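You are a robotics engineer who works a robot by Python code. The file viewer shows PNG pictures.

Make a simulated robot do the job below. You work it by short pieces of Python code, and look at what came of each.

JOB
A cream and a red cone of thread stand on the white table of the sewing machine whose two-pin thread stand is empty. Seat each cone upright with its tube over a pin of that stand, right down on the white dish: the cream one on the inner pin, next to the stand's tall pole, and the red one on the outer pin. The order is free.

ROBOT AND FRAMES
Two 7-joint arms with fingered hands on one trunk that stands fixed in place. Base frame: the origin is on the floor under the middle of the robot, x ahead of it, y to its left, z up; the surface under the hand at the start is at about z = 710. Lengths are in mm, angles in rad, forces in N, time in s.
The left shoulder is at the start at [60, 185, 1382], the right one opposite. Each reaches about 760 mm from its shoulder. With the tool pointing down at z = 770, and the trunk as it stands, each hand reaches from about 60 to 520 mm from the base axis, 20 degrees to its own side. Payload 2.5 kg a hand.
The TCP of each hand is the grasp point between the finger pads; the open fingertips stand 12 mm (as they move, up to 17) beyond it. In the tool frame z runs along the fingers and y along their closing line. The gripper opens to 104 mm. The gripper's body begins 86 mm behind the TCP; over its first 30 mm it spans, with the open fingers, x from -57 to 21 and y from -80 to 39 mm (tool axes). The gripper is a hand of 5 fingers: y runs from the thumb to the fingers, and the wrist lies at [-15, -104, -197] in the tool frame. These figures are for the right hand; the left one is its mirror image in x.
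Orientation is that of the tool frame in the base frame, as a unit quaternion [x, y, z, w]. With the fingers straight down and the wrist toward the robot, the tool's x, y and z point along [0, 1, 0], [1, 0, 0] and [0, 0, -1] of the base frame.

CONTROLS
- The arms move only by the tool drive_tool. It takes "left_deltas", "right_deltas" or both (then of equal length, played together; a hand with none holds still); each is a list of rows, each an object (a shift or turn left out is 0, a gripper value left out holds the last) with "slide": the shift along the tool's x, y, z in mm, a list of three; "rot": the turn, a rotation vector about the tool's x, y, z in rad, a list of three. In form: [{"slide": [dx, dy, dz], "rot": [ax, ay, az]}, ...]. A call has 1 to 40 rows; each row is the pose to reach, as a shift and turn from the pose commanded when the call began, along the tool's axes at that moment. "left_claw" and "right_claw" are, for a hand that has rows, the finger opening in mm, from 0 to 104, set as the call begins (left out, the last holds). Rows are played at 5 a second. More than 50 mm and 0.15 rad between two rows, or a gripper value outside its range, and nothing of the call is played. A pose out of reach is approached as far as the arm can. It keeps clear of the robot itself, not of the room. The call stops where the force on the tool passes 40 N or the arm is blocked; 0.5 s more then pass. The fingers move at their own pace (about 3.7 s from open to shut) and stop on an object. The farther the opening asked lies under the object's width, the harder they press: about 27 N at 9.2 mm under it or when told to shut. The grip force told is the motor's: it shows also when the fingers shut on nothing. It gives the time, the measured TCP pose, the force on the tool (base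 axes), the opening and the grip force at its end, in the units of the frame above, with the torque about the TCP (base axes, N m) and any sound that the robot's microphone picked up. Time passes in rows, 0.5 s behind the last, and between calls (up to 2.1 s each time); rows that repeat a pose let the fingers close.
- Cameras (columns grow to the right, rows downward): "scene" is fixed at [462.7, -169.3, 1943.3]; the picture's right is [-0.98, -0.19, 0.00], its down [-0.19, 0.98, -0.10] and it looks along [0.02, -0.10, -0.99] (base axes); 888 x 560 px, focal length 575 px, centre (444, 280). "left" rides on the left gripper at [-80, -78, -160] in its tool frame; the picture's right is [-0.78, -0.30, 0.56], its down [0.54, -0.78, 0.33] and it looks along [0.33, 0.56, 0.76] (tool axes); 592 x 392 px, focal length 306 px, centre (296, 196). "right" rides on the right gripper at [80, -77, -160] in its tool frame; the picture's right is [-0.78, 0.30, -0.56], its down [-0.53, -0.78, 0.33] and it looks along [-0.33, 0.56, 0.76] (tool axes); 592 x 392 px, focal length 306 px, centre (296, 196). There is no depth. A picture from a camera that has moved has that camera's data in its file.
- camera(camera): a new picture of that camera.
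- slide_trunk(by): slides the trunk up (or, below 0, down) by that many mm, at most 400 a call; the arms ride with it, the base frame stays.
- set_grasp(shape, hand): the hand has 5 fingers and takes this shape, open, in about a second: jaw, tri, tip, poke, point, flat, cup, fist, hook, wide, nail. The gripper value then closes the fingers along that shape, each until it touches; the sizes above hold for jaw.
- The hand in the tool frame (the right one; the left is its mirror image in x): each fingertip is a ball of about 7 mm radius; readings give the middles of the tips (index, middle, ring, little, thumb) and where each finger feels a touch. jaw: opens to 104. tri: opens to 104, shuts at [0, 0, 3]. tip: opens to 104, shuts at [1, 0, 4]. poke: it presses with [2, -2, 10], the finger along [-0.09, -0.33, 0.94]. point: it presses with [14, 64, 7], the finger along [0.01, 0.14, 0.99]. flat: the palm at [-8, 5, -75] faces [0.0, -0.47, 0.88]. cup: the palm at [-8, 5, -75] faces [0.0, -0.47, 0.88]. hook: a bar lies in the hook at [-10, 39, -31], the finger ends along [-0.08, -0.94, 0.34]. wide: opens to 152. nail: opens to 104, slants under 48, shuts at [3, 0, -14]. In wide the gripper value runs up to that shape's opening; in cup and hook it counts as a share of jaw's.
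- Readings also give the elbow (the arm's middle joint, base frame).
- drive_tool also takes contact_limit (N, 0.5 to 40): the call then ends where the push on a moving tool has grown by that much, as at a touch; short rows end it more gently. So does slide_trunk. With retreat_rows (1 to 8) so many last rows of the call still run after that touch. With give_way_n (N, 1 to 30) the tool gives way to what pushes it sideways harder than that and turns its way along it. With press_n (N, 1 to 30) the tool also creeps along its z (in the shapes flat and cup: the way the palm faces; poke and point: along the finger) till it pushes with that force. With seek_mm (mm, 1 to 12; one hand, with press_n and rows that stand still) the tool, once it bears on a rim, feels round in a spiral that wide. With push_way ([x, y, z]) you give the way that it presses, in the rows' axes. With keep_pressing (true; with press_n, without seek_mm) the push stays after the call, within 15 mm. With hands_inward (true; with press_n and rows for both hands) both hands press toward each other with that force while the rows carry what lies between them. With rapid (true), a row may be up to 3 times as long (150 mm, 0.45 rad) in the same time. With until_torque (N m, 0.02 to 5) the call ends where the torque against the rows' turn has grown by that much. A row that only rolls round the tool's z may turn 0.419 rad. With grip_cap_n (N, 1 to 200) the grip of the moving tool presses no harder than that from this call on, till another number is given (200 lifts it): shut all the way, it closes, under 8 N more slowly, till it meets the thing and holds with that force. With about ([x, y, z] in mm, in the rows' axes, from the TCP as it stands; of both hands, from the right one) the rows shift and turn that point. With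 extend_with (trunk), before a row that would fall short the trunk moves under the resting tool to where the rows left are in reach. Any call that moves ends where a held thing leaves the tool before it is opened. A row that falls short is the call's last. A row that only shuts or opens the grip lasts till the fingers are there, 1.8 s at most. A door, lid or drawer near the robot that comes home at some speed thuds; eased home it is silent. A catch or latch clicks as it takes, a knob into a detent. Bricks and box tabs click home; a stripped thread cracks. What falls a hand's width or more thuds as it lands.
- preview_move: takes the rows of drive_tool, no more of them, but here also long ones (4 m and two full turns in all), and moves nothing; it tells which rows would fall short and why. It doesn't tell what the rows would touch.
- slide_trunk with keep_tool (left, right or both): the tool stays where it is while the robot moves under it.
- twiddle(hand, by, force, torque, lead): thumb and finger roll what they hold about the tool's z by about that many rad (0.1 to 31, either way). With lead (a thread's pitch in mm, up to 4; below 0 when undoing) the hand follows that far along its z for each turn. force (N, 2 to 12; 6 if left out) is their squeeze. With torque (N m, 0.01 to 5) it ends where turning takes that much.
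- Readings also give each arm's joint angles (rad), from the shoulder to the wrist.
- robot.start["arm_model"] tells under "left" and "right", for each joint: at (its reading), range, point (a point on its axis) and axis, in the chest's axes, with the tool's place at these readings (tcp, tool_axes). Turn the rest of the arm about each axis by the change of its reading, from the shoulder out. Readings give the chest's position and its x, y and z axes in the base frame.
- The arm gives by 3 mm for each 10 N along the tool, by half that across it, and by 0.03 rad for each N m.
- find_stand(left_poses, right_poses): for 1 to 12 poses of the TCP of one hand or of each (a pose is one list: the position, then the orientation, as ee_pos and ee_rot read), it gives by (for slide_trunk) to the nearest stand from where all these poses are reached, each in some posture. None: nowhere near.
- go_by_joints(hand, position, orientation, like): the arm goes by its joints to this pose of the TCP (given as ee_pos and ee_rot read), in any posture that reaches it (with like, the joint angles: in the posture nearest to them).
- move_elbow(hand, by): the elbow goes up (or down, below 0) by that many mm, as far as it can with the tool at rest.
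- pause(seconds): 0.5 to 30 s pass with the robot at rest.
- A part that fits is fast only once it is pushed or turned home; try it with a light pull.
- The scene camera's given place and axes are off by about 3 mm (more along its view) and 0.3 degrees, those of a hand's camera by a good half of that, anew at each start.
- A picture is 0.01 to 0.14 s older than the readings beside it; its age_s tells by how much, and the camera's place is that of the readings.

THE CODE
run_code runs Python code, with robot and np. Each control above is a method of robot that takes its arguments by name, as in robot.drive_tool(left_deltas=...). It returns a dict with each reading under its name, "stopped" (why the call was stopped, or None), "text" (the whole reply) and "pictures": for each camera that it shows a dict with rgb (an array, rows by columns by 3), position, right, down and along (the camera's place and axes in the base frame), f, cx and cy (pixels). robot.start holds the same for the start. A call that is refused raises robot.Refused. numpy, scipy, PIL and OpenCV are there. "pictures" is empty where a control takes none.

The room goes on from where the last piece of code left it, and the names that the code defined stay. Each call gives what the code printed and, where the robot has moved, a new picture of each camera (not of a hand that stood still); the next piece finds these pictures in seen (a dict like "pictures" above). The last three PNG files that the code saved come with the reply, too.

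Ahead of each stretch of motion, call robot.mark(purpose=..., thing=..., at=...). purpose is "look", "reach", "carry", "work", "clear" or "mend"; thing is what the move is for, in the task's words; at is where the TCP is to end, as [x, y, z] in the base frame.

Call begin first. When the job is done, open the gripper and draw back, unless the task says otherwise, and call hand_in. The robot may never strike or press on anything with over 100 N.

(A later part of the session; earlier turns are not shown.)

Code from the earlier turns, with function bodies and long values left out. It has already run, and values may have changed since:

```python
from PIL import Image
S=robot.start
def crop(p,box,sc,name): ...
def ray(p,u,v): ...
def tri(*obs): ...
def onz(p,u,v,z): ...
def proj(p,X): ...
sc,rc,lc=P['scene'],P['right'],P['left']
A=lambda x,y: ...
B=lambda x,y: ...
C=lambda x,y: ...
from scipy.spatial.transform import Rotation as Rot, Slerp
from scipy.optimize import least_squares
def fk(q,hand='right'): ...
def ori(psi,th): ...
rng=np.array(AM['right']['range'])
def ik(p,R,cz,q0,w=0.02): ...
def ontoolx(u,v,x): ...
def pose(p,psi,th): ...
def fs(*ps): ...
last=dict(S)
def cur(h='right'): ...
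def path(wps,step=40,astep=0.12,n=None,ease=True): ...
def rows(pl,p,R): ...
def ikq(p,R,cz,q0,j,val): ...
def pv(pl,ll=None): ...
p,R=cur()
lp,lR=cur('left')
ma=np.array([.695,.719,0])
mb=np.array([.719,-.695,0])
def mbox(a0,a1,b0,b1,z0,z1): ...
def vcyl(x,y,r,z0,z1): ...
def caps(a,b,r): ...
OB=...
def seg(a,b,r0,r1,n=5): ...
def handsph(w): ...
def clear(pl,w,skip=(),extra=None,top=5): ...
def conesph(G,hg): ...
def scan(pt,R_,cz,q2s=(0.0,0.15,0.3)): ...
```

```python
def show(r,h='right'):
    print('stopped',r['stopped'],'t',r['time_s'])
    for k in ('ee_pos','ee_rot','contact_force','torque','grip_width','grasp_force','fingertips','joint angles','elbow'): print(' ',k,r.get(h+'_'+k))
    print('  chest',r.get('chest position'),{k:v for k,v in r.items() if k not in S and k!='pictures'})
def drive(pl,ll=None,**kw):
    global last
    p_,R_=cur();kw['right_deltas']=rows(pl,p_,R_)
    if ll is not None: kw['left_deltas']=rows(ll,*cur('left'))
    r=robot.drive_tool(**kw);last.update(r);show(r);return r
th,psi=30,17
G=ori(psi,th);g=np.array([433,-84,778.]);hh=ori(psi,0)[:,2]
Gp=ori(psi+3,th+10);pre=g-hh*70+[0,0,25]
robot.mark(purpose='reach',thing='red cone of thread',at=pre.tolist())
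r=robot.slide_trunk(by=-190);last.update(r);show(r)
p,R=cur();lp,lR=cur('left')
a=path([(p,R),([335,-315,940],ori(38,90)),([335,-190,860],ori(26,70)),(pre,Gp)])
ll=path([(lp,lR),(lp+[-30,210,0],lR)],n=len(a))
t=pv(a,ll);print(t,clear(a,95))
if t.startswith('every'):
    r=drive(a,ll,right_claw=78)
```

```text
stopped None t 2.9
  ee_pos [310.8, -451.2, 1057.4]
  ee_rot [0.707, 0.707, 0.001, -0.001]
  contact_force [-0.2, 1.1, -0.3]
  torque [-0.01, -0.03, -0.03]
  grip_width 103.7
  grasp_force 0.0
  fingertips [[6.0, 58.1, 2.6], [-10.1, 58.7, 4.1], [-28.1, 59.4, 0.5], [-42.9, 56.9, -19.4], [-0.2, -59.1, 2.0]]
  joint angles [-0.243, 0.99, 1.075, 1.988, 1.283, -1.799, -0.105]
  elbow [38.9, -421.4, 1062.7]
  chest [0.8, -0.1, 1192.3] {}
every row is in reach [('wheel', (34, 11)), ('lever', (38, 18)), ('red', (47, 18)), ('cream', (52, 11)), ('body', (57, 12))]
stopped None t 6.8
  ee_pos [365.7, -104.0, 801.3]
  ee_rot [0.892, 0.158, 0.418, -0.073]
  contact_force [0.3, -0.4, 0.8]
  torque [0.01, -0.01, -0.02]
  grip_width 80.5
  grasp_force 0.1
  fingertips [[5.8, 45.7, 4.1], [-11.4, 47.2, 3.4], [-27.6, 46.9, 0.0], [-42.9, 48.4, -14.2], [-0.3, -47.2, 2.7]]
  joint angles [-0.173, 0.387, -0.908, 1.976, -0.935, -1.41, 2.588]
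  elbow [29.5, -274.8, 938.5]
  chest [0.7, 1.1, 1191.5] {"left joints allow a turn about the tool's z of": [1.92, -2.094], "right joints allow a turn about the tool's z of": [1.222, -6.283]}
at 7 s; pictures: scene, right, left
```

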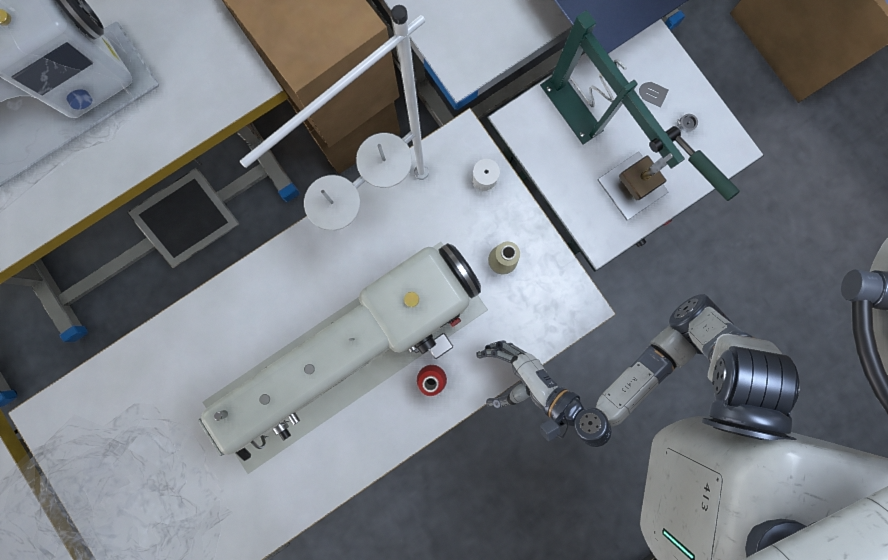

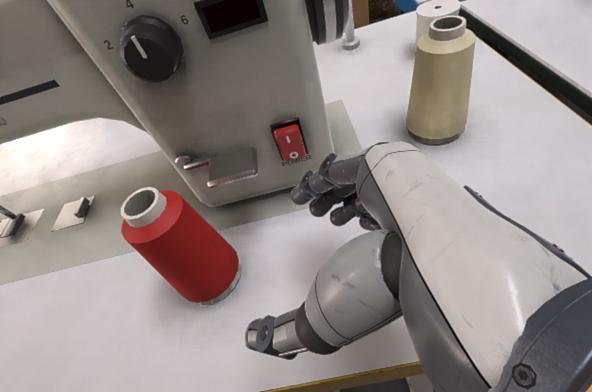

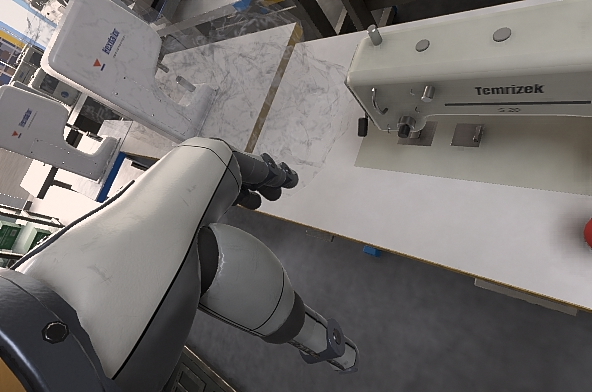

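```python
P1=dict(seen);s1,r1,l1=P1['scene'],P1['right'],P1['left']
print(r['text'])
crop(s1,(400,310,540,420),8,'a.png')
crop(r1,(100,120,340,320),5,'b.png')
crop(r1,(380,0,500,160),6,'c.png')
print(r['pictures'].keys())
```

```text
time_s: 6.8
left_ee_pos: [483.3, 173.1, 1136.3]
left_ee_rot: [0.707, 0.707, -0.001, 0.0]
left_contact_force: [-0.2, -0.7, 0.1]
left_torque: [0.04, -0.02, 0.0]
left_grip_width: 103.7
left_grasp_force: 0.1
left_shape: jaw
left_fingertips: [[-6.0, 58.3, 2.8], [10.7, 59.7, 4.2], [27.4, 59.8, 0.0], [42.4, 56.5, -19.0], [0.3, -58.8, 1.9]]
left_joint angles: [1.504, 0.806, -0.939, 1.854, 1.133, -1.763, 0.85]
left_elbow: [260.3, 368.0, 1190.7]
right_ee_pos: [365.7, -104.0, 801.3]
right_ee_rot: [0.892, 0.158, 0.418, -0.073]
right_contact_force: [0.3, -0.4, 0.8]
right_torque: [0.01, -0.01, -0.02]
right_grip_width: 80.5
right_grasp_force: 0.1
right_shape: jaw
right_fingertips: [[5.8, 45.7, 4.1], [-11.4, 47.2, 3.4], [-27.6, 46.9, 0.0], [-42.9, 48.4, -14.2], [-0.3, -47.2, 2.7]]
right_joint angles: [-0.173, 0.387, -0.908, 1.976, -0.935, -1.41, 2.588]
right_elbow: [29.5, -274.8, 938.5]
left joints allow a turn about the tool's z of: [1.92, -2.094]
right joints allow a turn about the tool's z of: [1.222, -6.283]
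trunk travel left (down, up): [-587.0, 353.0]
chest position: [0.7, 1.1, 1191.5]
chest axes: [[1.0, 0.0, 0.0], [0.0, 1.0, -0.0001], [0.0, 0.0001, 1.0]]
dict_keys([])
at 7 s; pictures: a.png, b.png, c.png
```

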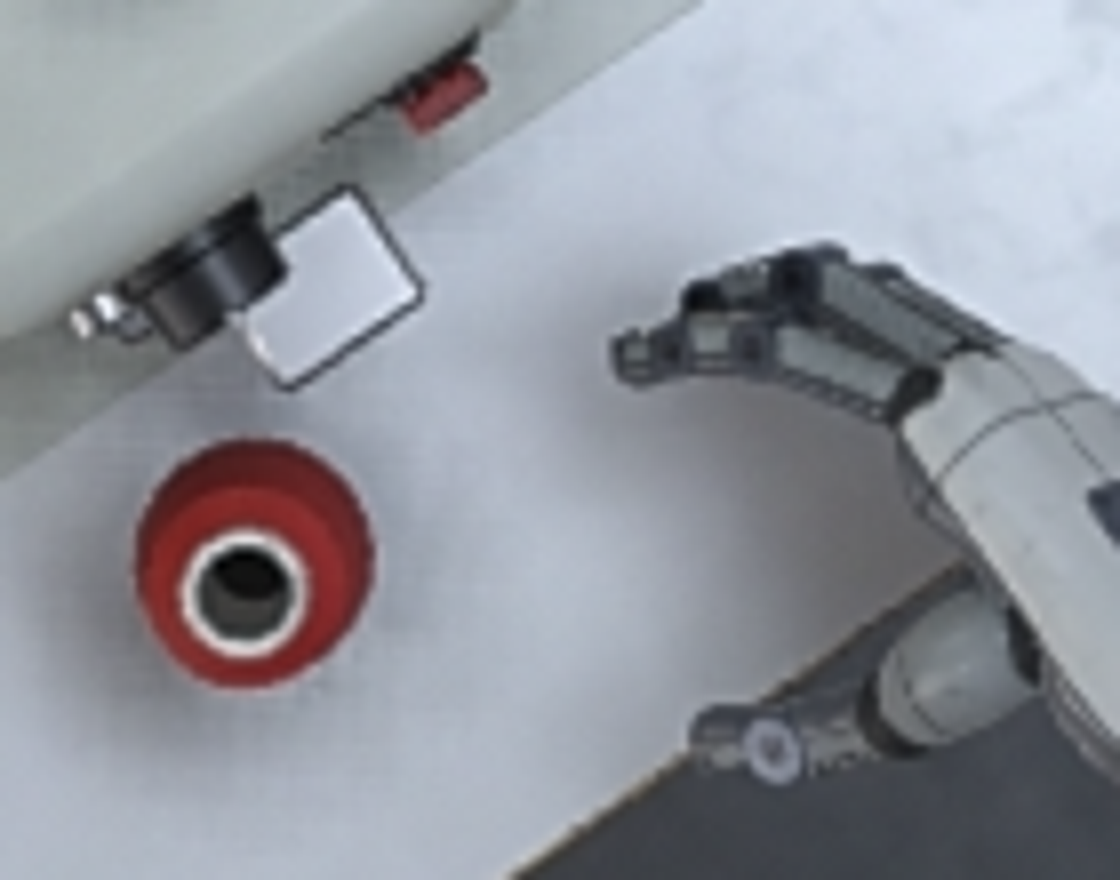

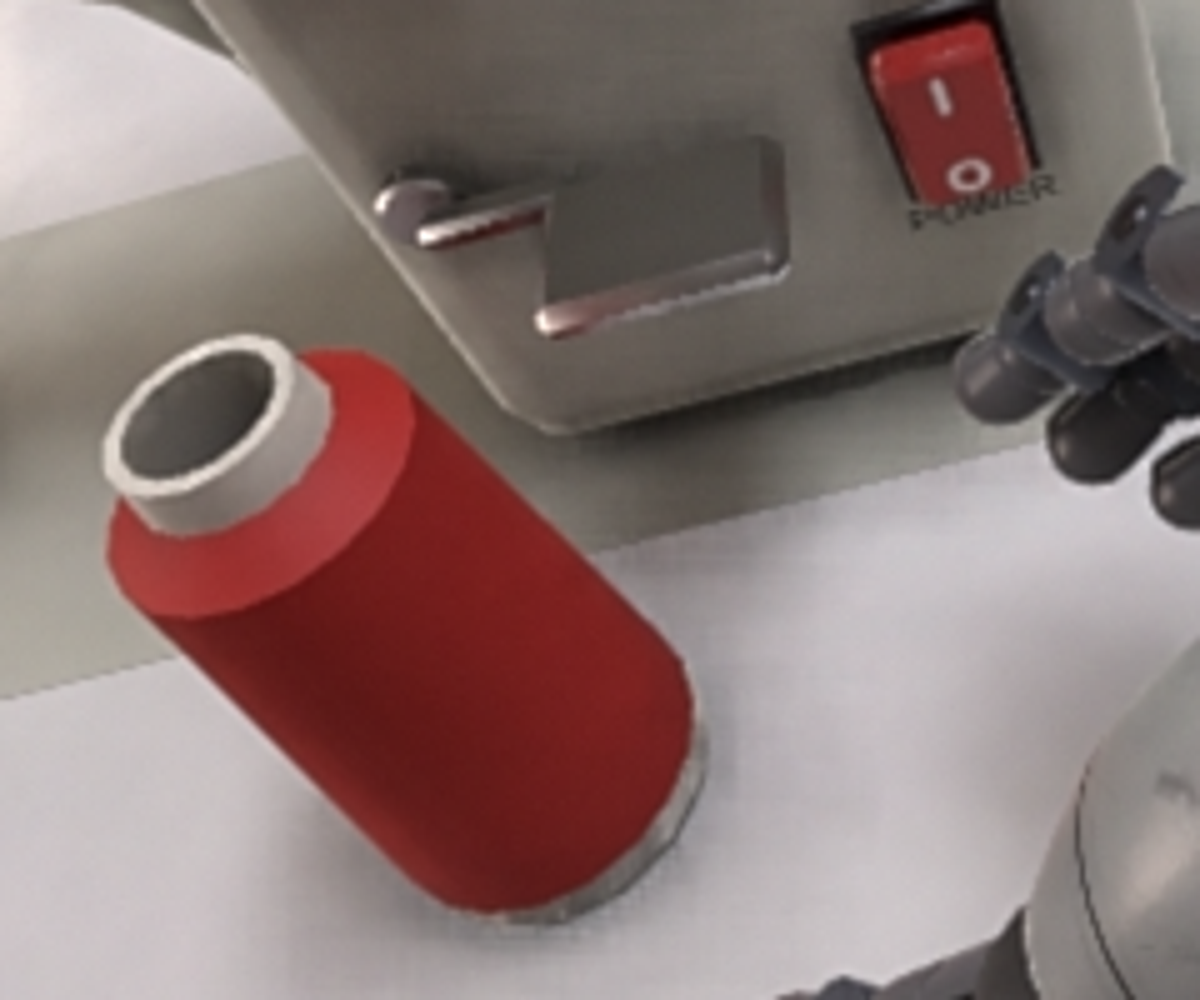

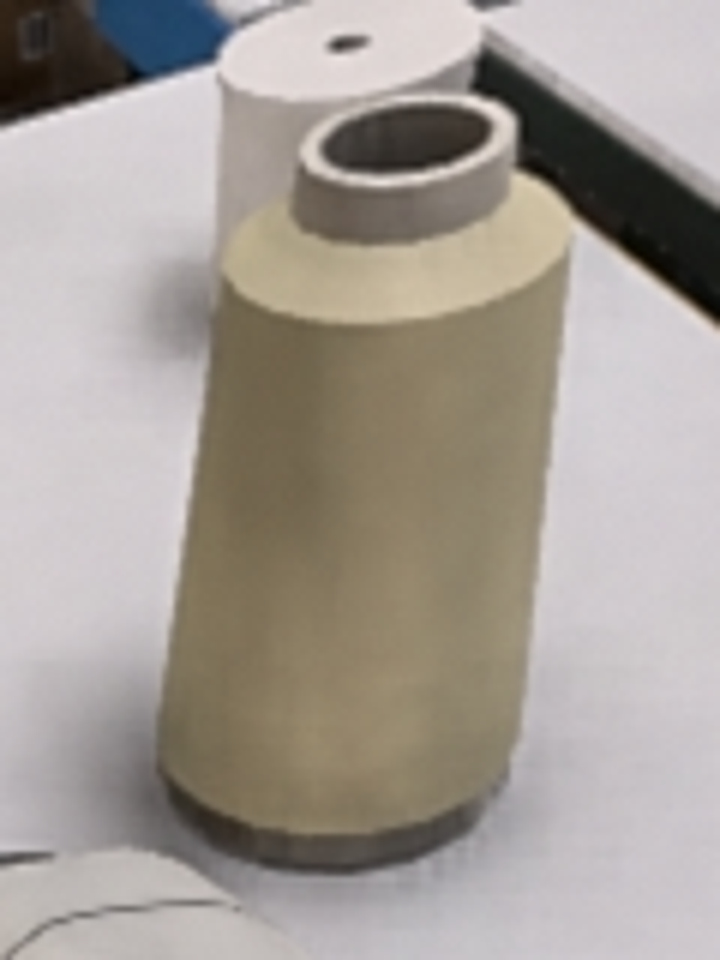

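```python
pics=dict(s=('s',sc),r0=('r',rc),l0=('l',lc),r1=('r',r1),l1=('l',l1))
obs={
 'ib':[('s',280+416/4,100+240/4),('r0',60+810/4,20+445/4)],
 'it':[('s',280+397/4,100+180/4),('r0',60+890/4,20+359/4)],
 'ob':[('s',280+209/4,100+411/4),('r0',60+710/4,20+228/4),('l0',440+373/3,20+199/3)],
 'ot':[('s',280+170/4,100+365/4),('r0',60+780/4,20+118/4),('l0',440+393/3,20+91/3)],
 'cream':[('s',280+914/4,100+608/4),('r0',60+233/4,20+887/4),('r1',380+410/6,139/6)],
 'white':[('s',280+826/4,100+287/4),('r0',60+612/4,20+951/4),('r1',380+348/6,42/6)],
 'pole':[('s',280+566/4,100+293/4),('r0',60+662/4,20+763/4),('r1',350.5,43)],
 'yel':[('s',400+58/5,220+396/5),('r0',60+199/4,20+250/4),('l0',440+333/3,20+628/3)],
 'red':[('s',400+244/8,310+594/8),('r1',100+198/5,120+415/5)],
 'levR':[('s',400+422/8,310+292/8),('r1',100+780/5,120+265/5),('r0',75/3,60+266/3),('l0',440+303/3,20+895/3)],
 'levL':[('s',400+290/8,310+389/8),('r1',100+545/5,120+320/5),('r0',62/3,60+200/3),('l0',440+209/3,20+865/3)],
 'idx1':[('s',400+638/8,310+358/8),('r1',100+998/5,120+378/5)],
 'th1':[('s',400+718/8,310+737/8)],
}
p,R=cur();ft=np.array(last['right_fingertips'])
known={'idx1':p+R@ft[0],'th1':p+R@ft[4]}
def adj(pic,d):
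    M=np.stack([pic['right'],pic['down'],pic['along']],1);M2=M@Rot.from_rotvec(d[3:]).as_matrix()
    q=dict(pic);q.update(position=pic['position']+M@d[:3],right=M2[:,0],down=M2[:,1],along=M2[:,2]);return q
def bundle():
    global CAL,PT
    names=list(obs);pk=[k for k in pics if k!='s']
    X0=[known[n] if n in known else tri(*[(pics[k][1],u,v) for k,u,v in obs[n]])[0] for n in names]
    sg=dict(s=np.r_[3,3,5,[.0052]*3],r=np.r_[1.7,1.7,2.5,[.003]*3],l=np.r_[1.7,1.7,2.5,[.003]*3]);sp=np.r_[[.4]*3,[.0015]*3]
    nc=18+6*len(pk)
    def un(x):
        cal={c:x[6*i:6*i+6]*sg[c] for i,c in enumerate('srl')}
        cams={'s':adj(sc,cal['s'])}
        for i,k in enumerate(pk): cams[k]=adj(pics[k][1],cal[pics[k][0]]+x[18+6*i:24+6*i]*sp)
        return cal,cams,dict(zip(names,x[nc:].reshape(-1,3)))
    def f(x):
        cal,cams,X=un(x);r=list(x[:nc])
        for n in names:
            for k,u,v in obs[n]: r+=list((proj(cams[k],X[n])-[u,v])/.5)
            if n in known: r+=list((X[n]-known[n])/1.0)
        r+=list((X['ib']-X['it'])[:2]/.3)+list((X['ob']-X['ot'])[:2]/.3)+[(X['ib']-X['ob'])[2]/.3,(X['it']-X['ot'])[2]/.3]
        return np.array(r)
    s=least_squares(f,np.r_[np.zeros(nc),np.ravel(X0)],loss='soft_l1',f_scale=2)
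    CAL,cams,PT=un(s.x);print('cost',s.cost,'max',abs(s.fun).max(),s.x[:18])
    for n in names: print(n,PT[n])
bundle()
```

```text
cost 13.02446472146062 max 2.202760917564774 [ 0.01  0.49 -0.25 -0.7  -0.14  0.5   0.3  -0.42  0.26  0.06  0.69 -1.08 -0.82 -0.07  0.51 -0.02 -0.77  0.23]
ib [ 620.95 -445.86  980.1 ]
it [ 620.89 -445.88 1054.34]
ob [ 693.61 -355.96  980.05]
ot [ 693.67 -356.04 1054.39]
cream [ 369.47 -352.58  827.17]
white [ 440.29 -520.9   769.79]
pole [ 577.68 -507.86  715.38]
yel [ 529.11 -219.52  968.19]
red [471.93 -72.97 826.95]
levR [ 441.64 -150.99  795.91]
levL [ 471.07 -121.95  796.84]
idx1 [ 387.87 -144.53  803.  ]
th1 [351.41 -58.64 799.28]
at 7 s; pictures: none, as the robot has not moved
```

```python
cs=adj(s1,CAL['s']);cr=adj(r1,CAL['r'])
p,R=cur()
for n,(a_,b_) in dict(dip=((680,348),(1030,290)),pip=((752,347),(1138,215))).items():
    X,e=tri((cs,400+a_[0]/8,310+a_[1]/8),(cr,100+b_[0]/5,120+b_[1]/5));print(n,R.T@(X-p),e)
def sx(u,v,x):
    o,d=ray(cs,400+u/8,310+v/8);o=R.T@(o-p);d=R.T@d;return o+d*(x-o[0])/d[0]
print('mcp',sx(915,395,20),'mdip',sx(700,300,-3),'mpip',sx(795,275,-2),'mpip outer',sx(815,243,-10),'ipip outer',sx(752,322,17))
# cone profile overlay
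from PIL import ImageDraw
def overlay(pic,box,s_,curves,name):
    im=Image.fromarray(pic['rgb']).crop(box);im=im.resize((im.width*s_,im.height*s_),Image.BICUBIC);d=ImageDraw.Draw(im)
    for X in curves:
        for u,v in (proj(pic,np.array(X))-box[:2])*s_: d.ellipse([u-1.2,v-1.2,u+1.2,v+1.2],fill=(0,255,0))
    im.save(name)
PROF=[(0,29),(8,31),(101,23.5),(116,14)]
def conecurves(b,u=(0,0,1),prof=None):
    u=np.array(u,float);u/=np.linalg.norm(u);e1=np.cross(u,[1,0,0]);e1/=np.linalg.norm(e1);e2=np.cross(u,e1);t=np.linspace(0,2*np.pi,48)[:,None]
    return [np.array(b)+u*h+r_*(np.cos(t)*e1+np.sin(t)*e2) for h,r_ in (prof or PROF)]
overlay(cr,(100,160,270,320),6,conecurves([472,-73,711]),'a.png')
overlay(cr,(380,0,500,160),6,conecurves([369.5,-352.6,711]),'b.png')
print('dial',tri((cs,400+228/8,310+310/8),(cr,148,50)))
```

```text
dip [ 13.54  47.37 -14.08] [1.0, 1.0]
pip [ 15.14  45.94 -37.31] [0.1, 0.1]
mcp [ 20.    30.51 -83.93] mdip [ -3.    58.01 -11.52] mpip [ -2.    60.85 -41.33] mpip outer [-10.    67.52 -43.21] ipip outer [ 17.    51.96 -39.9 ]
dial (array([ 486.2, -141.9,  899.1]), [1.4, 1.4])
at 7 s; pictures: a.png, b.png
```

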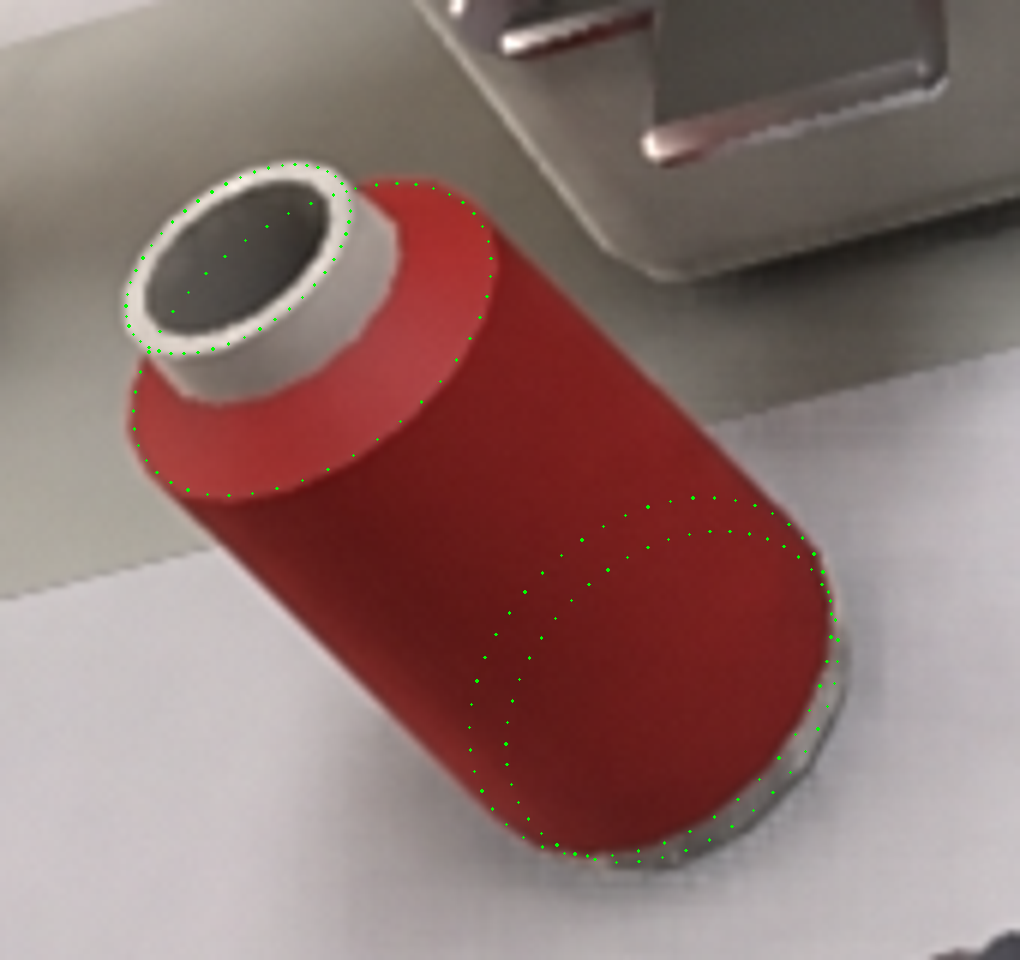

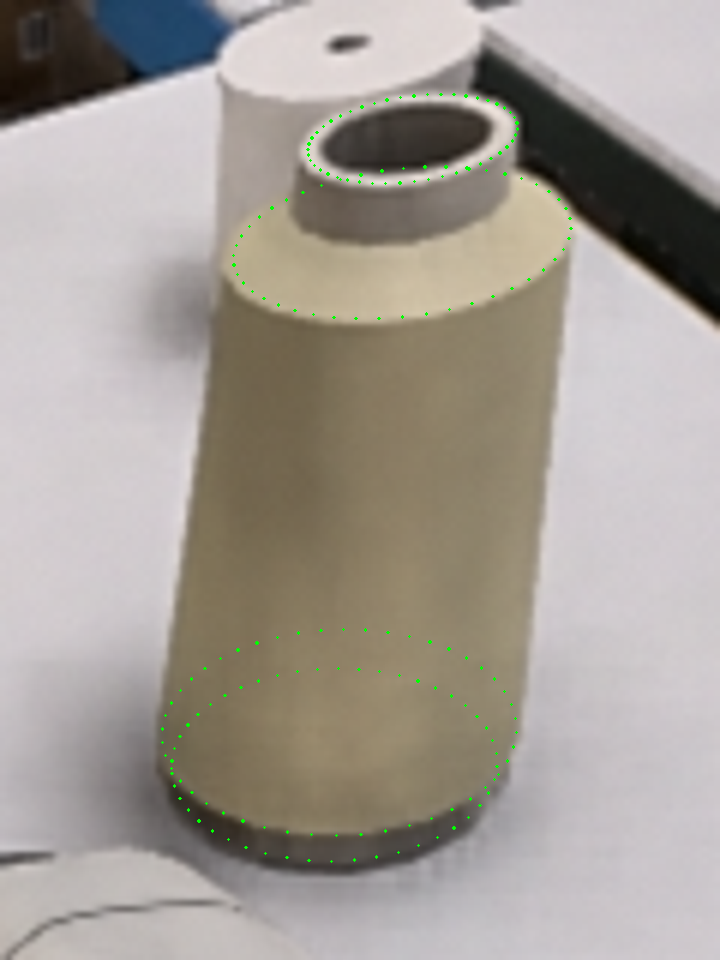

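```python
PROF=[(0,31),(8.5,31),(101.5,24),(116.5,14)]
def handsph(w):
    y=w/2+7;k=(79-w)/2;s=[]
    def fing(pts,rs):
        o=[]
        for i in range(len(pts)-1): o+=seg(pts[i],pts[i+1],rs[i],rs[i+1],7)
        return o
    s+=fing([[6,y,4],[7,47-k*.7,-14],[8.5,46-k*.4,-37],[12,30,-82]],[7.5,9,9,12])
    s+=fing([[-11,y,4],[-10,57-k*.7,-12],[-9,60-k*.4,-41],[-8,33,-82]],[7.5,9,9,13])
    s+=fing([[-28,y,0],[-28,56-k*.7,-15],[-28,58-k*.4,-43],[-28,30,-82]],[7.5,9,9,13])
    s+=fing([[-43,y,-14],[-44,50-k*.7,-29],[-45,48-k*.4,-50],[-46,25,-84]],[7.5,8,9,12])
    s+=fing([[0,-y,3],[0,-47+k*.6,-20],[0,-35+k*.3,-60],[0,-25,-95]],[8,11,17,22])
    s+=seg([-17,0,-105],[-15,-70,-153],36,42)+seg([-15,-70,-153],[-15,-104,-197],42,45)
    s+=seg([20,-77,-160],[85,-80,-168],12,25,4)
    return np.array(s)
print(PT['levR']@ma,PT['levL']@ma,PT['levR']@mb,PT['levL']@mb)
OB.update(lever=mbox(196,242,421,477,792,800),levarm=mbox(235,280,448,477,785,803),dial=mbox(215,258,447,477,875,922),red=vcyl(472,-73,28.5,710,828),cream=vcyl(369.5,-352.5,28,710,828),
  pini=vcyl(621,-446,4,980,1056),pino=vcyl(693.6,-356,4,980,1056),dishi=vcyl(621,-446,48,965,981),disho=vcyl(693.6,-356,48,965,981),pole=vcyl(578,-508,10,710,1342))
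p,R=cur()
for th in (22,26,30):
  for psi in (-5,0,5,10):
    G=ori(psi,th);hh=ori(psi,0)[:,2];g=np.array([472,-73,760.])-hh*1
    b=path([(p,R),(g-hh*50+[0,0,5],ori(psi+2,th+1)),(g,G)],step=20,astep=.08)
    c=path([(g,G),(g+[-3,15,8],G),(g+[-8,35,70],ori(psi+5,th)),([470,-45,980],ori(15,th)),([560,-150,1100],ori(10,th)),([693,-356,1120],ori(-3,th))],n=22,ease=False)+[(np.array([693,-356,1030.]),ori(-3,th))]
    print(th,psi,len(b),pv(b+c)[:170]);print('    ',clear(b,72,top=4),clear(c[:-1],56,skip=('red','table'),extra=conesph(G,50),top=3),clear(c[-1:],72,top=3))
```

```text
198.3734270672093 239.71550984021297 422.4747662953705 423.45243235015135
22 -5 11 right hand would fall short: row 6, 7, 8, 9, 10, 11, 12, 13, 14 (row 6: the arm would meet the robot's body; short by 3.0 mm and 0.017 rad; another posture of the arm rea
     [('red', (6, 11)), ('table', (8, 11)), ('lever', (14, 11)), ('levarm', (27, 11))] [('pino', (13, 21)), ('lever', (24, 1)), ('marm', (31, 12))] [('disho', (7, 1)), ('dishi', (11, 1)), ('pini', (28, 1))]
22 0 10 right hand would fall short: row 6, 7, 8, 9, 10, 11, 12 (row 6: the arm would meet the robot's body; short by 9.0 mm and 0.052 rad; another posture of the arm reaches the
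     [('red', (6, 10)), ('table', (8, 10)), ('lever', (12, 10)), ('levarm', (25, 10))] [('pino', (13, 21)), ('lever', (22, 1)), ('marm', (31, 12))] [('disho', (7, 1)), ('dishi', (11, 1)), ('pini', (28, 1))]
22 5 10 right hand would fall short: row 6, 7, 8, 9, 10, 11, 12 (row 6: joint 7 at its end (1 is at the shoulder); short by 7.0 mm and 0.035 rad; another posture of the arm reach
     [('red', (6, 10)), ('table', (8, 10)), ('lever', (10, 10)), ('levarm', (23, 10))] [('pino', (13, 21)), ('lever', (20, 1)), ('marm', (31, 12))] [('disho', (7, 1)), ('dishi', (11, 1)), ('pini', (28, 1))]
22 10 9 right hand would fall short: row 6, 7, 8, 9, 10, 11 (row 6: joint 7 at its end (1 is at the shoulder); short by 17.0 mm and 0.035 rad; another posture of the arm reaches 
     [('red', (6, 9)), ('lever', (8, 9)), ('table', (8, 9)), ('levarm', (21, 9))] [('pino', (13, 21)), ('lever', (17, 1)), ('marm', (31, 12))] [('disho', (7, 1)), ('dishi', (11, 1)), ('pini', (28, 1))]
26 -5 11 right hand would fall short: row 7, 8, 9, 10, 11, 12, 13 (row 7: the arm would meet the robot's body; short by 10.0 mm and 0.052 rad; another posture of the arm reaches t
     [('red', (6, 10)), ('table', (10, 11)), ('lever', (13, 11)), ('levarm', (27, 11))] [('pino', (13, 21)), ('lever', (24, 1)), ('marm', (31, 12))] [('disho', (10, 1)), ('dishi', (13, 1)), ('pini', (27, 1))]
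26 0 10 right hand would fall short: row 7, 8, 9, 10, 11, 12 (row 7: the arm would meet the robot's body; short by 15.0 mm and 0.035 rad; another posture of the arm reaches the l
     [('red', (6, 10)), ('table', (10, 10)), ('lever', (11, 10)), ('levarm', (25, 10))] [('pino', (13, 21)), ('lever', (22, 1)), ('marm', (31, 12))] [('disho', (10, 1)), ('dishi', (13, 1)), ('pini', (27, 1))]
26 5 9 right hand would fall short: row 7, 8, 9, 10 (row 7: the arm would meet the robot's body; short by 14.0 mm and 0.017 rad; another posture of the arm reaches the last pose
     [('red', (6, 8)), ('lever', (9, 9)), ('table', (10, 9)), ('levarm', (23, 9))] [('pino', (13, 21)), ('lever', (20, 1)), ('marm', (31, 12))] [('disho', (10, 1)), ('dishi', (13, 1)), ('pini', (27, 1))]
26 10 9 every row is in reach
     [('lever', (6, 9)), ('red', (6, 9)), ('table', (10, 9)), ('levarm', (21, 9))] [('pino', (13, 21)), ('lever', (16, 1)), ('marm', (31, 12))] [('disho', (10, 1)), ('dishi', (13, 1)), ('pini', (27, 1))]
30 -5 10 right hand would fall short: row 6, 7, 8, 9, 10, 11, 12 (row 6: the arm would meet the robot's body; short by 4.0 mm and 0.017 rad; another posture of the arm reaches the
     [('red', (6, 9)), ('lever', (12, 10)), ('table', (12, 10)), ('levarm', (27, 10))] [('pino', (13, 21)), ('lever', (23, 1)), ('marm', (31, 12))] [('disho', (13, 1)), ('dishi', (15, 1)), ('pini', (27, 1))]
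30 0 9 right hand would fall short: row 7, 8, 9, 10 (row 7: the arm would meet the robot's body; short by 6.0 mm and 0.0 rad; another posture of the arm reaches the last pose; w
     [('red', (6, 9)), ('lever', (10, 9)), ('table', (12, 8)), ('levarm', (25, 9))] [('pino', (13, 21)), ('lever', (21, 1)), ('marm', (31, 12))] [('disho', (13, 1)), ('dishi', (15, 1)), ('pini', (27, 1))]
30 5 9 every row is in reach
     [('red', (6, 9)), ('lever', (7, 9)), ('table', (12, 8)), ('levarm', (23, 9))] [('pino', (13, 21)), ('lever', (19, 1)), ('marm', (31, 12))] [('disho', (13, 1)), ('dishi', (15, 1)), ('pini', (27, 1))]
30 10 9 every row is in reach
     [('lever', (4, 9)), ('red', (6, 9)), ('table', (12, 8)), ('levarm', (21, 9))] [('pino', (13, 21)), ('lever', (15, 1)), ('marm', (31, 12))] [('disho', (13, 1)), ('dishi', (15, 1)), ('pini', (27, 1))]
at 7 s; pictures: scene
```

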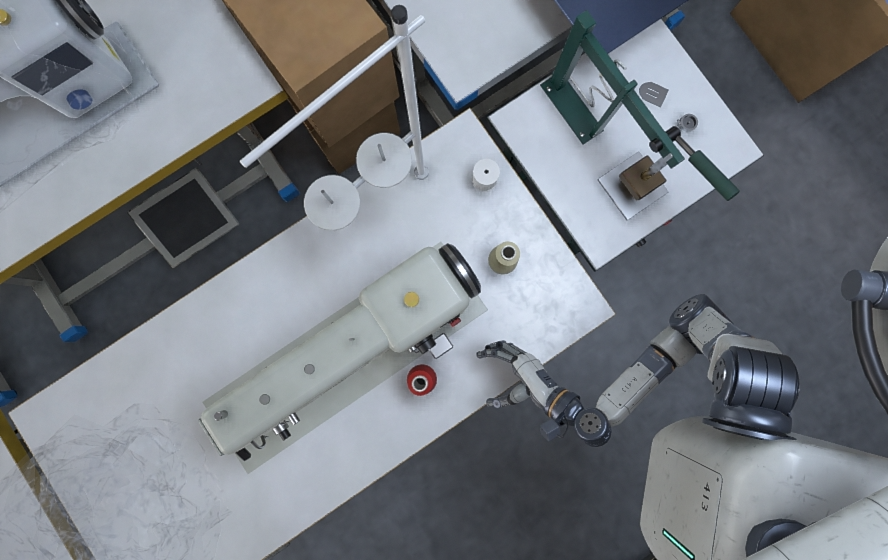

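```python
def cam(n):
    r=robot.camera(camera=n);print(n,r.get('time_s'),r['text'][:80]);return r['pictures'][n]
s2=cam('scene');r2=cam('right');l2=cam('left')
Image.fromarray(r2['rgb']).resize((1184,784),Image.BICUBIC).save('c.png')
crop(s2,(390,310,530,420),8,'a.png')
crop(r2,(80,120,320,320),5,'b.png')
def redc(pic):
    a=pic['rgb'].astype(int)[355:420,380:480];m=(a[...,0]-a[...,1]>40);v,u=np.nonzero(m);return u.mean()+380,v.mean()+355
print(redc(s1),redc(seen['scene']),redc(s2))
```

```text
scene None taken
right None taken
left None taken
(np.float64(431.4676724137931), np.float64(379.07543103448273)) (np.float64(421.74568965517244), np.float64(378.86206896551727)) (np.float64(421.76190476190476), np.float64(378.8961038961039))
at 7 s; pictures: c.png, a.png, b.png
```

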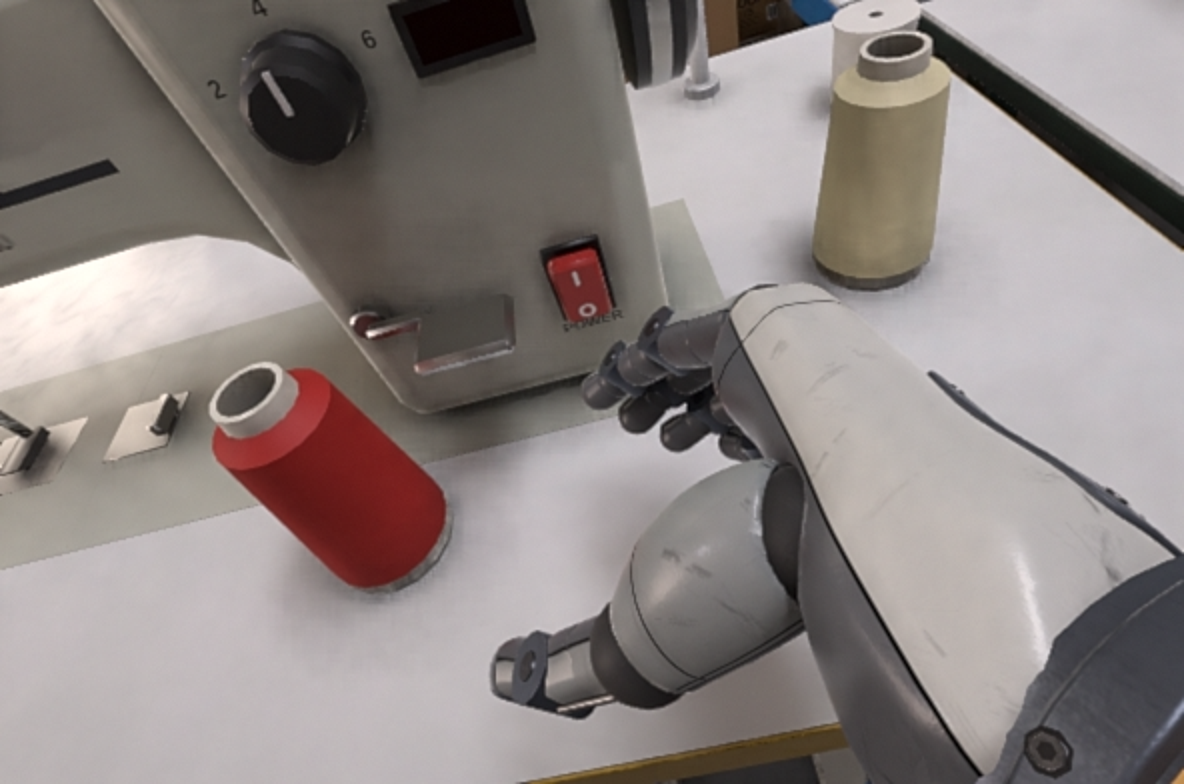

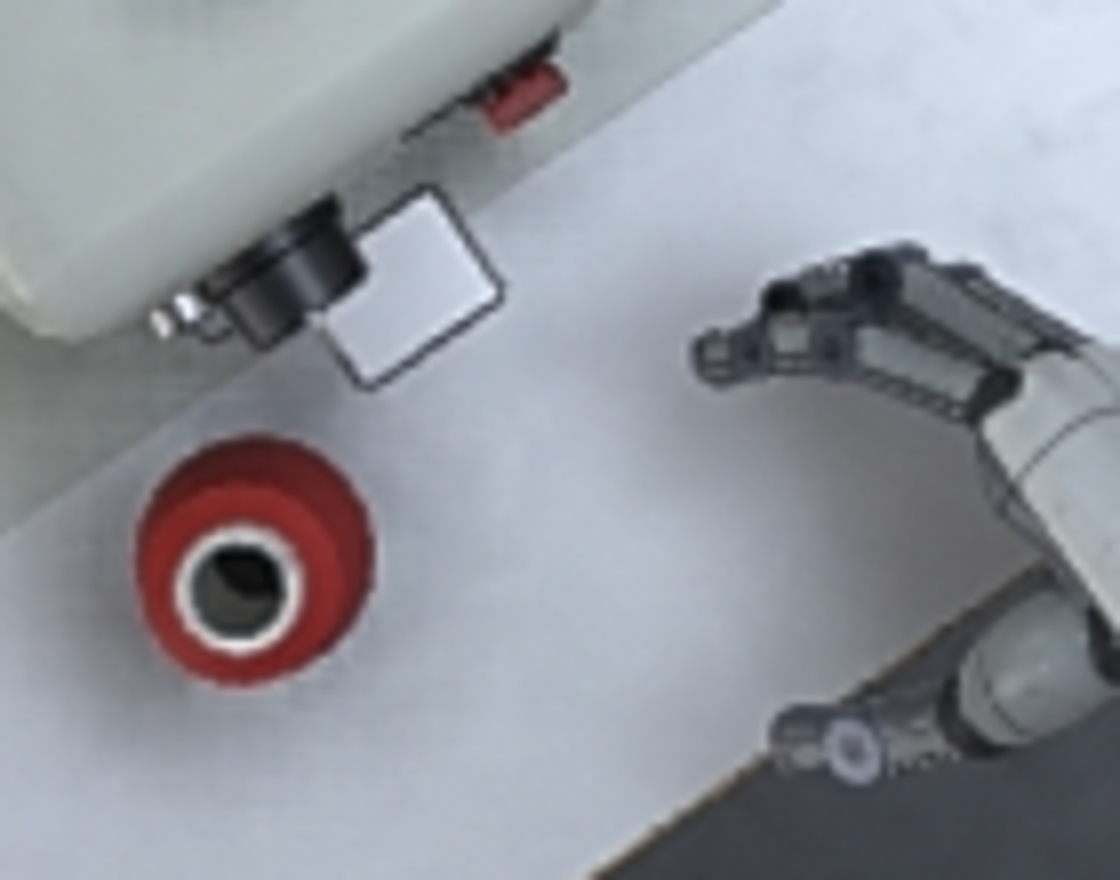

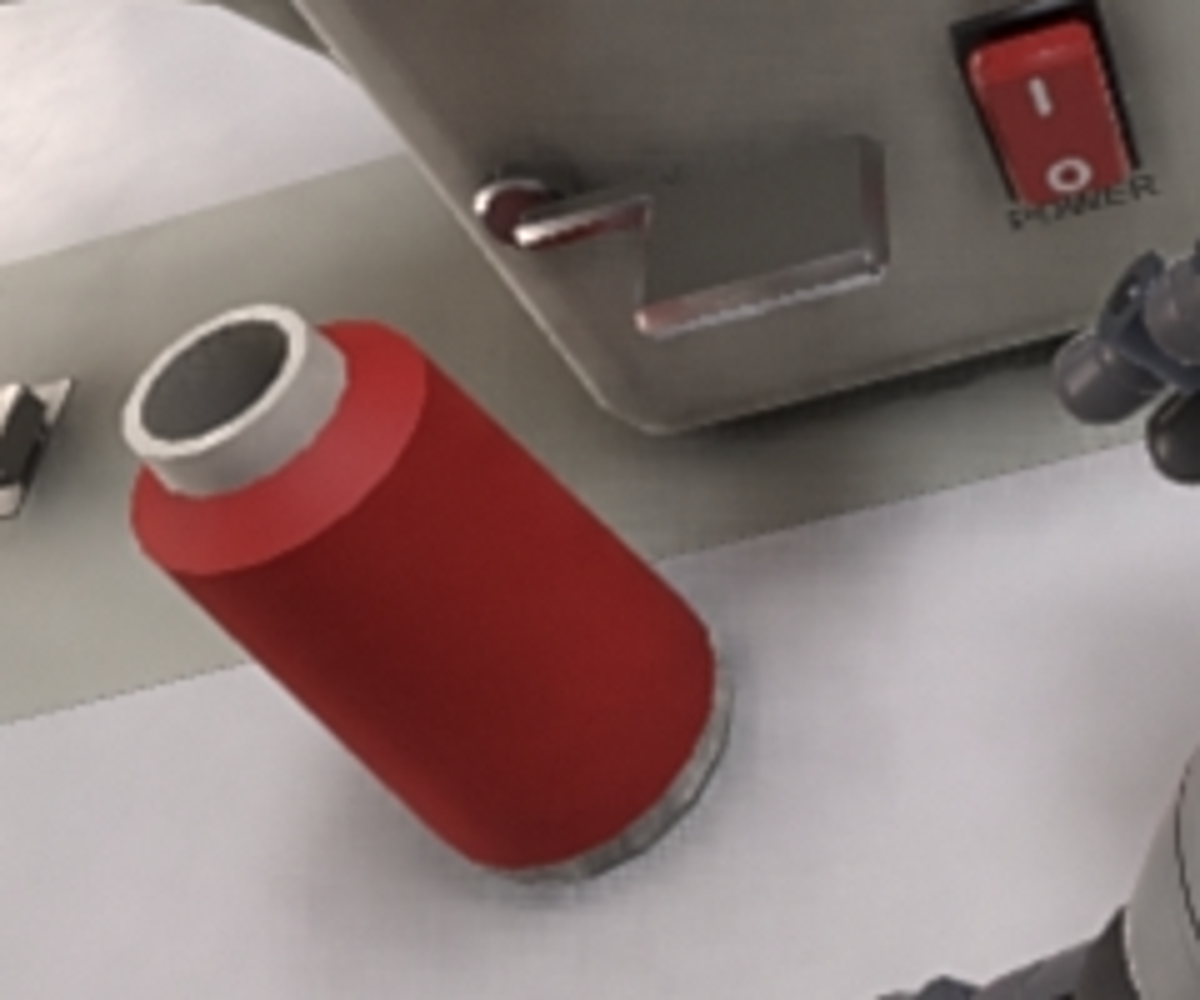

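```python
s3=cam('scene');print(redc(s3))
cr=adj(r2,CAL['r'])
X,e=tri((cs,390+238/8,310+590/8),(cr,80+216/5,120+381/5));print(X,e)
red=X[:2]
overlay(cr,(80,160,250,320),6,conecurves([*red,710.5]),'a.png')
OB['red']=vcyl(*red,28.5,710,828)
for th in (22,26,30,34):
  for psi in (-5,0,5,10):
    G=ori(psi,th);hh=ori(psi,0)[:,2];g=np.r_[red,757.]-hh*1
    b=path([(p,R),(g-hh*55+[0,0,4],ori(psi+2,th+1)),(g,G)],step=20,astep=.08)
    c=path([(g,G),(g+[0,15,6],G),(g+[-5,35,70],ori(psi+3,th)),([480,-35,980],ori(12,th)),([560,-150,1100],ori(10,th)),([693,-356,1120],ori(-3,th))],n=22,ease=False)+[(np.array([693,-356,1030.]),ori(-3,th))]
    print(th,psi,len(b),pv(b+c)[:170]);print('    ',clear(b,72,top=4),clear(c[:-1],56,skip=('red','table'),extra=conesph(G,47),top=3))
```

```text
scene None taken
(np.float64(421.78111587982835), np.float64(378.912017167382))
[492.4 -70.  826.1] [0.1, 0.1]
22 -5 11 right hand would fall short: row 6, 7, 8, 9, 10, 11, 12, 13, 14 (row 6: joint 7 at its end (1 is at the shoulder); short by 7.0 mm and 0.035 rad; another posture of the a
     [('table', (5, 11)), ('red', (6, 10)), ('lever', (10, 11)), ('levarm', (20, 11))] [('pino', (16, 21)), ('lever', (21, 1)), ('levarm', (28, 1))]
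22 0 11 right hand would fall short: row 6, 7, 8, 9, 10, 11, 12, 13, 14 (row 6: joint 7 at its end (1 is at the shoulder); short by 5.0 mm and 0.035 rad; another posture of the a
     [('table', (5, 11)), ('red', (6, 11)), ('lever', (8, 11)), ('levarm', (18, 11))] [('pino', (16, 21)), ('lever', (17, 1)), ('levarm', (27, 1))]
22 5 10 right hand would fall short: row 6, 7, 8, 9, 10, 11, 12, 13 (row 6: joint 7 at its end (1 is at the shoulder); short by 12.0 mm and 0.052 rad; another posture of the arm 
     [('lever', (5, 10)), ('table', (5, 10)), ('red', (6, 10)), ('levarm', (16, 10))] [('lever', (13, 1)), ('pino', (16, 21)), ('levarm', (26, 1))]
22 10 10 right hand would fall short: row 6, 7, 8, 9, 10, 11, 12, 13 (row 6: the arm would meet the robot's body; short by 9.0 mm and 0.035 rad; another posture of the arm reaches
     [('lever', (3, 10)), ('table', (5, 10)), ('red', (6, 10)), ('levarm', (14, 10))] [('lever', (9, 1)), ('pino', (16, 21)), ('levarm', (24, 1))]
26 -5 11 right hand would fall short: row 7, 8, 9, 10, 11, 12, 13, 14 (row 7: the arm would meet the robot's body; short by 17.0 mm and 0.087 rad; another posture of the arm reach
     [('red', (6, 10)), ('table', (7, 11)), ('lever', (8, 11)), ('levarm', (20, 11))] [('pino', (16, 21)), ('lever', (20, 1)), ('levarm', (28, 1))]
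26 0 10 right hand would fall short: row 6, 7, 8, 9, 10, 11, 12, 13 (row 6: the arm would meet the robot's body; short by 7.0 mm and 0.035 rad; another posture of the arm reaches
     [('lever', (5, 10)), ('red', (6, 10)), ('table', (7, 10)), ('levarm', (18, 10))] [('lever', (16, 1)), ('pino', (16, 21)), ('levarm', (27, 1))]
26 5 10 right hand would fall short: row 7, 8, 9, 10, 11, 12 (row 7: the arm would meet the robot's body; short by 14.0 mm and 0.017 rad; another posture of the arm reaches the l
     [('lever', (3, 10)), ('red', (6, 10)), ('table', (7, 10)), ('levarm', (15, 10))] [('lever', (12, 1)), ('pino', (16, 21)), ('levarm', (26, 1))]
26 10 10 right hand would fall short: row 9, 10, 11 (row 9: the arm would meet the robot's body; short by 10.0 mm and 0.0 rad; another posture of the arm reaches the last pose; wi
     [('lever', (0, 10)), ('red', (6, 10)), ('table', (7, 10)), ('levarm', (13, 10))] [('lever', (7, 1)), ('pino', (16, 21)), ('levarm', (24, 1))]
30 -5 11 right hand would fall short: row 6, 7, 8, 9, 10, 11, 12, 13, 14 (row 6: the arm would meet the robot's body; short by 4.0 mm and 0.017 rad; another posture of the arm rea
     [('lever', (6, 11)), ('red', (6, 10)), ('table', (9, 10)), ('levarm', (19, 11))] [('pino', (16, 21)), ('lever', (19, 1)), ('levarm', (28, 1))]
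30 0 10 right hand would fall short: row 7, 8, 9, 10, 11, 12 (row 7: the arm would meet the robot's body; short by 6.0 mm and 0.0 rad; another posture of the arm reaches the last
     [('lever', (3, 10)), ('red', (6, 10)), ('table', (9, 9)), ('levarm', (17, 10))] [('lever', (14, 1)), ('pino', (16, 21)), ('levarm', (27, 1))]
30 5 10 every row is in reach
     [('lever', (1, 10)), ('red', (6, 10)), ('table', (9, 9)), ('levarm', (14, 10))] [('lever', (10, 1)), ('pino', (16, 21)), ('levarm', (25, 1))]
30 10 10 every row is in reach
     [('lever', (-3, 10)), ('red', (6, 10)), ('table', (9, 9)), ('levarm', (12, 10))] [('lever', (5, 1)), ('pino', (16, 21)), ('levarm', (24, 1))]
34 -5 10 right hand would fall short: row 7, 8, 9, 10, 11 (row 7: the arm would meet the robot's body; short by 7.0 mm and 0.017 rad; another posture of the arm reaches the last p
     [('lever', (4, 10)), ('red', (6, 9)), ('table', (12, 10)), ('levarm', (19, 10))] [('pino', (16, 21)), ('lever', (18, 1)), ('levarm', (28, 1))]
34 0 10 every row is in reach
     [('lever', (1, 10)), ('red', (6, 10)), ('table', (12, 10)), ('levarm', (16, 10))] [('lever', (13, 1)), ('pino', (16, 21)), ('levarm', (27, 1))]
34 5 10 every row is in reach
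     [('lever', (-1, 10)), ('red', (6, 9)), ('table', (12, 10)), ('levarm', (14, 10))] [('lever', (8, 1)), ('pino', (16, 21)), ('levarm', (25, 1))]
34 10 10 every row is in reach
     [('lever', (-5, 10)), ('red', (6, 10)), ('levarm', (11, 10)), ('table', (12, 10))] [('lever', (3, 1)), ('pino', (16, 21)), ('levarm', (24, 1))]
at 7 s; pictures: scene, a.png
```

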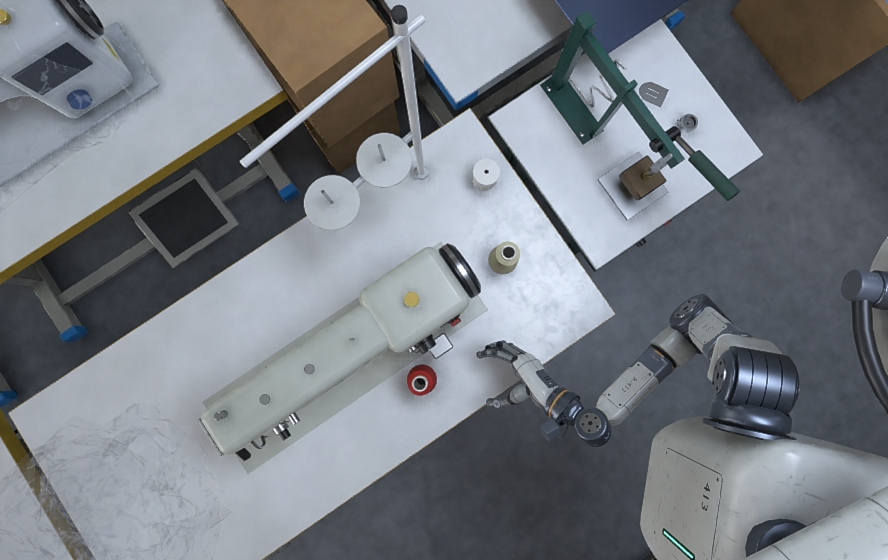

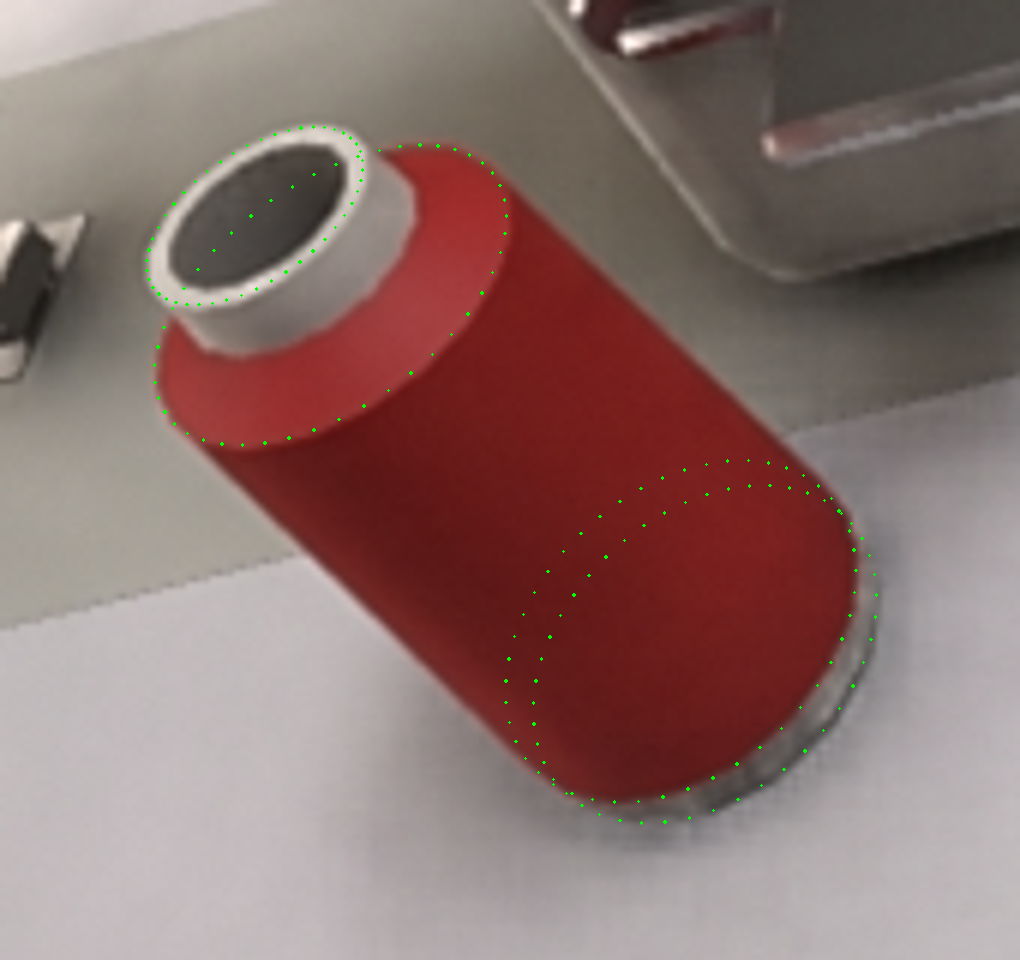

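```python
for dz in (50,100,150):
 for th,psi in ((15,5),(15,10),(20,0),(20,5),(25,-5),(25,0),(30,-10)):
    Z=np.array([0,0,dz]);G=ori(psi,th);hh=ori(psi,0)[:,2];g=np.r_[red,759.]-hh*1-G[:,1]*2
    b=path([(p,R),(p+Z,R)],n=4)+path([(p+Z,R),(g-hh*55+[0,0,4]+Z,ori(psi+2,th+1)),(g+Z,G)],step=20,astep=.08)
    c=path([(g,G),(g+[0,15,6],G),(g+[-5,30,70],ori(psi+5,th))],n=4,ease=False)
    b0=[(x-Z,y) for x,y in b[4:]]
    print(dz,th,psi,len(b),pv(b+[(x+Z,y) for x,y in c])[:150],clear(b0,72,top=3) if dz==50 else '')
```

```text
50 15 5 15 right hand would fall short: row 11, 12, 13, 14, 15, 16, 17, 18 (row 11: joint 7 at its end (1 is at the shoulder); short by 7.0 mm and 0.035 rad; ano [('table', (4, 11)), ('red', (5, 10)), ('lever', (9, 11))]
50 15 10 15 right hand would fall short: row 11, 12, 13, 14, 15, 16, 17, 18 (row 11: joint 7 at its end (1 is at the shoulder); short by 7.0 mm and 0.035 rad; ano [('table', (4, 11)), ('red', (5, 10)), ('lever', (7, 11))]
50 20 0 15 right hand would fall short: row 12, 13, 14, 15, 16, 17, 18 (row 12: the arm would meet the robot's body; short by 12.0 mm and 0.017 rad; another post [('red', (5, 10)), ('table', (6, 11)), ('lever', (8, 11))]
50 20 5 14 right hand would fall short: row 13, 14, 15, 16 (row 13: the arm would meet the robot's body; short by 12.0 mm and 0.0 rad; another posture of the arm [('red', (5, 9)), ('lever', (6, 10)), ('table', (6, 10))]
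50 25 -5 15 right hand would fall short: row 13, 14, 15, 16 (row 13: the arm would meet the robot's body; short by 21.0 mm and 0.017 rad; another posture of the a [('red', (4, 10)), ('lever', (8, 11)), ('table', (8, 11))]
50 25 0 14 every row is in reach [('lever', (5, 10)), ('red', (5, 9)), ('table', (8, 10))]
50 30 -10 16 right hand would fall short: row 14, 15, 16, 17 (row 14: the arm would meet the robot's body; short by 16.0 mm and 0.017 rad; another posture of the a [('red', (4, 11)), ('lever', (8, 12)), ('table', (11, 11))]
100 15 5 15 every row is in reach 
100 15 10 15 every row is in reach 
100 20 0 15 every row is in reach 
100 20 5 14 every row is in reach 
100 25 -5 15 every row is in reach 
100 25 0 14 every row is in reach 
100 30 -10 16 every row is in reach 
150 15 5 15 every row is in reach 
150 15 10 15 every row is in reach 
150 20 0 15 every row is in reach 
150 20 5 14 every row is in reach 
150 25 -5 15 every row is in reach 
150 25 0 14 every row is in reach 
150 30 -10 16 every row is in reach
at 7 s; pictures: scene
```

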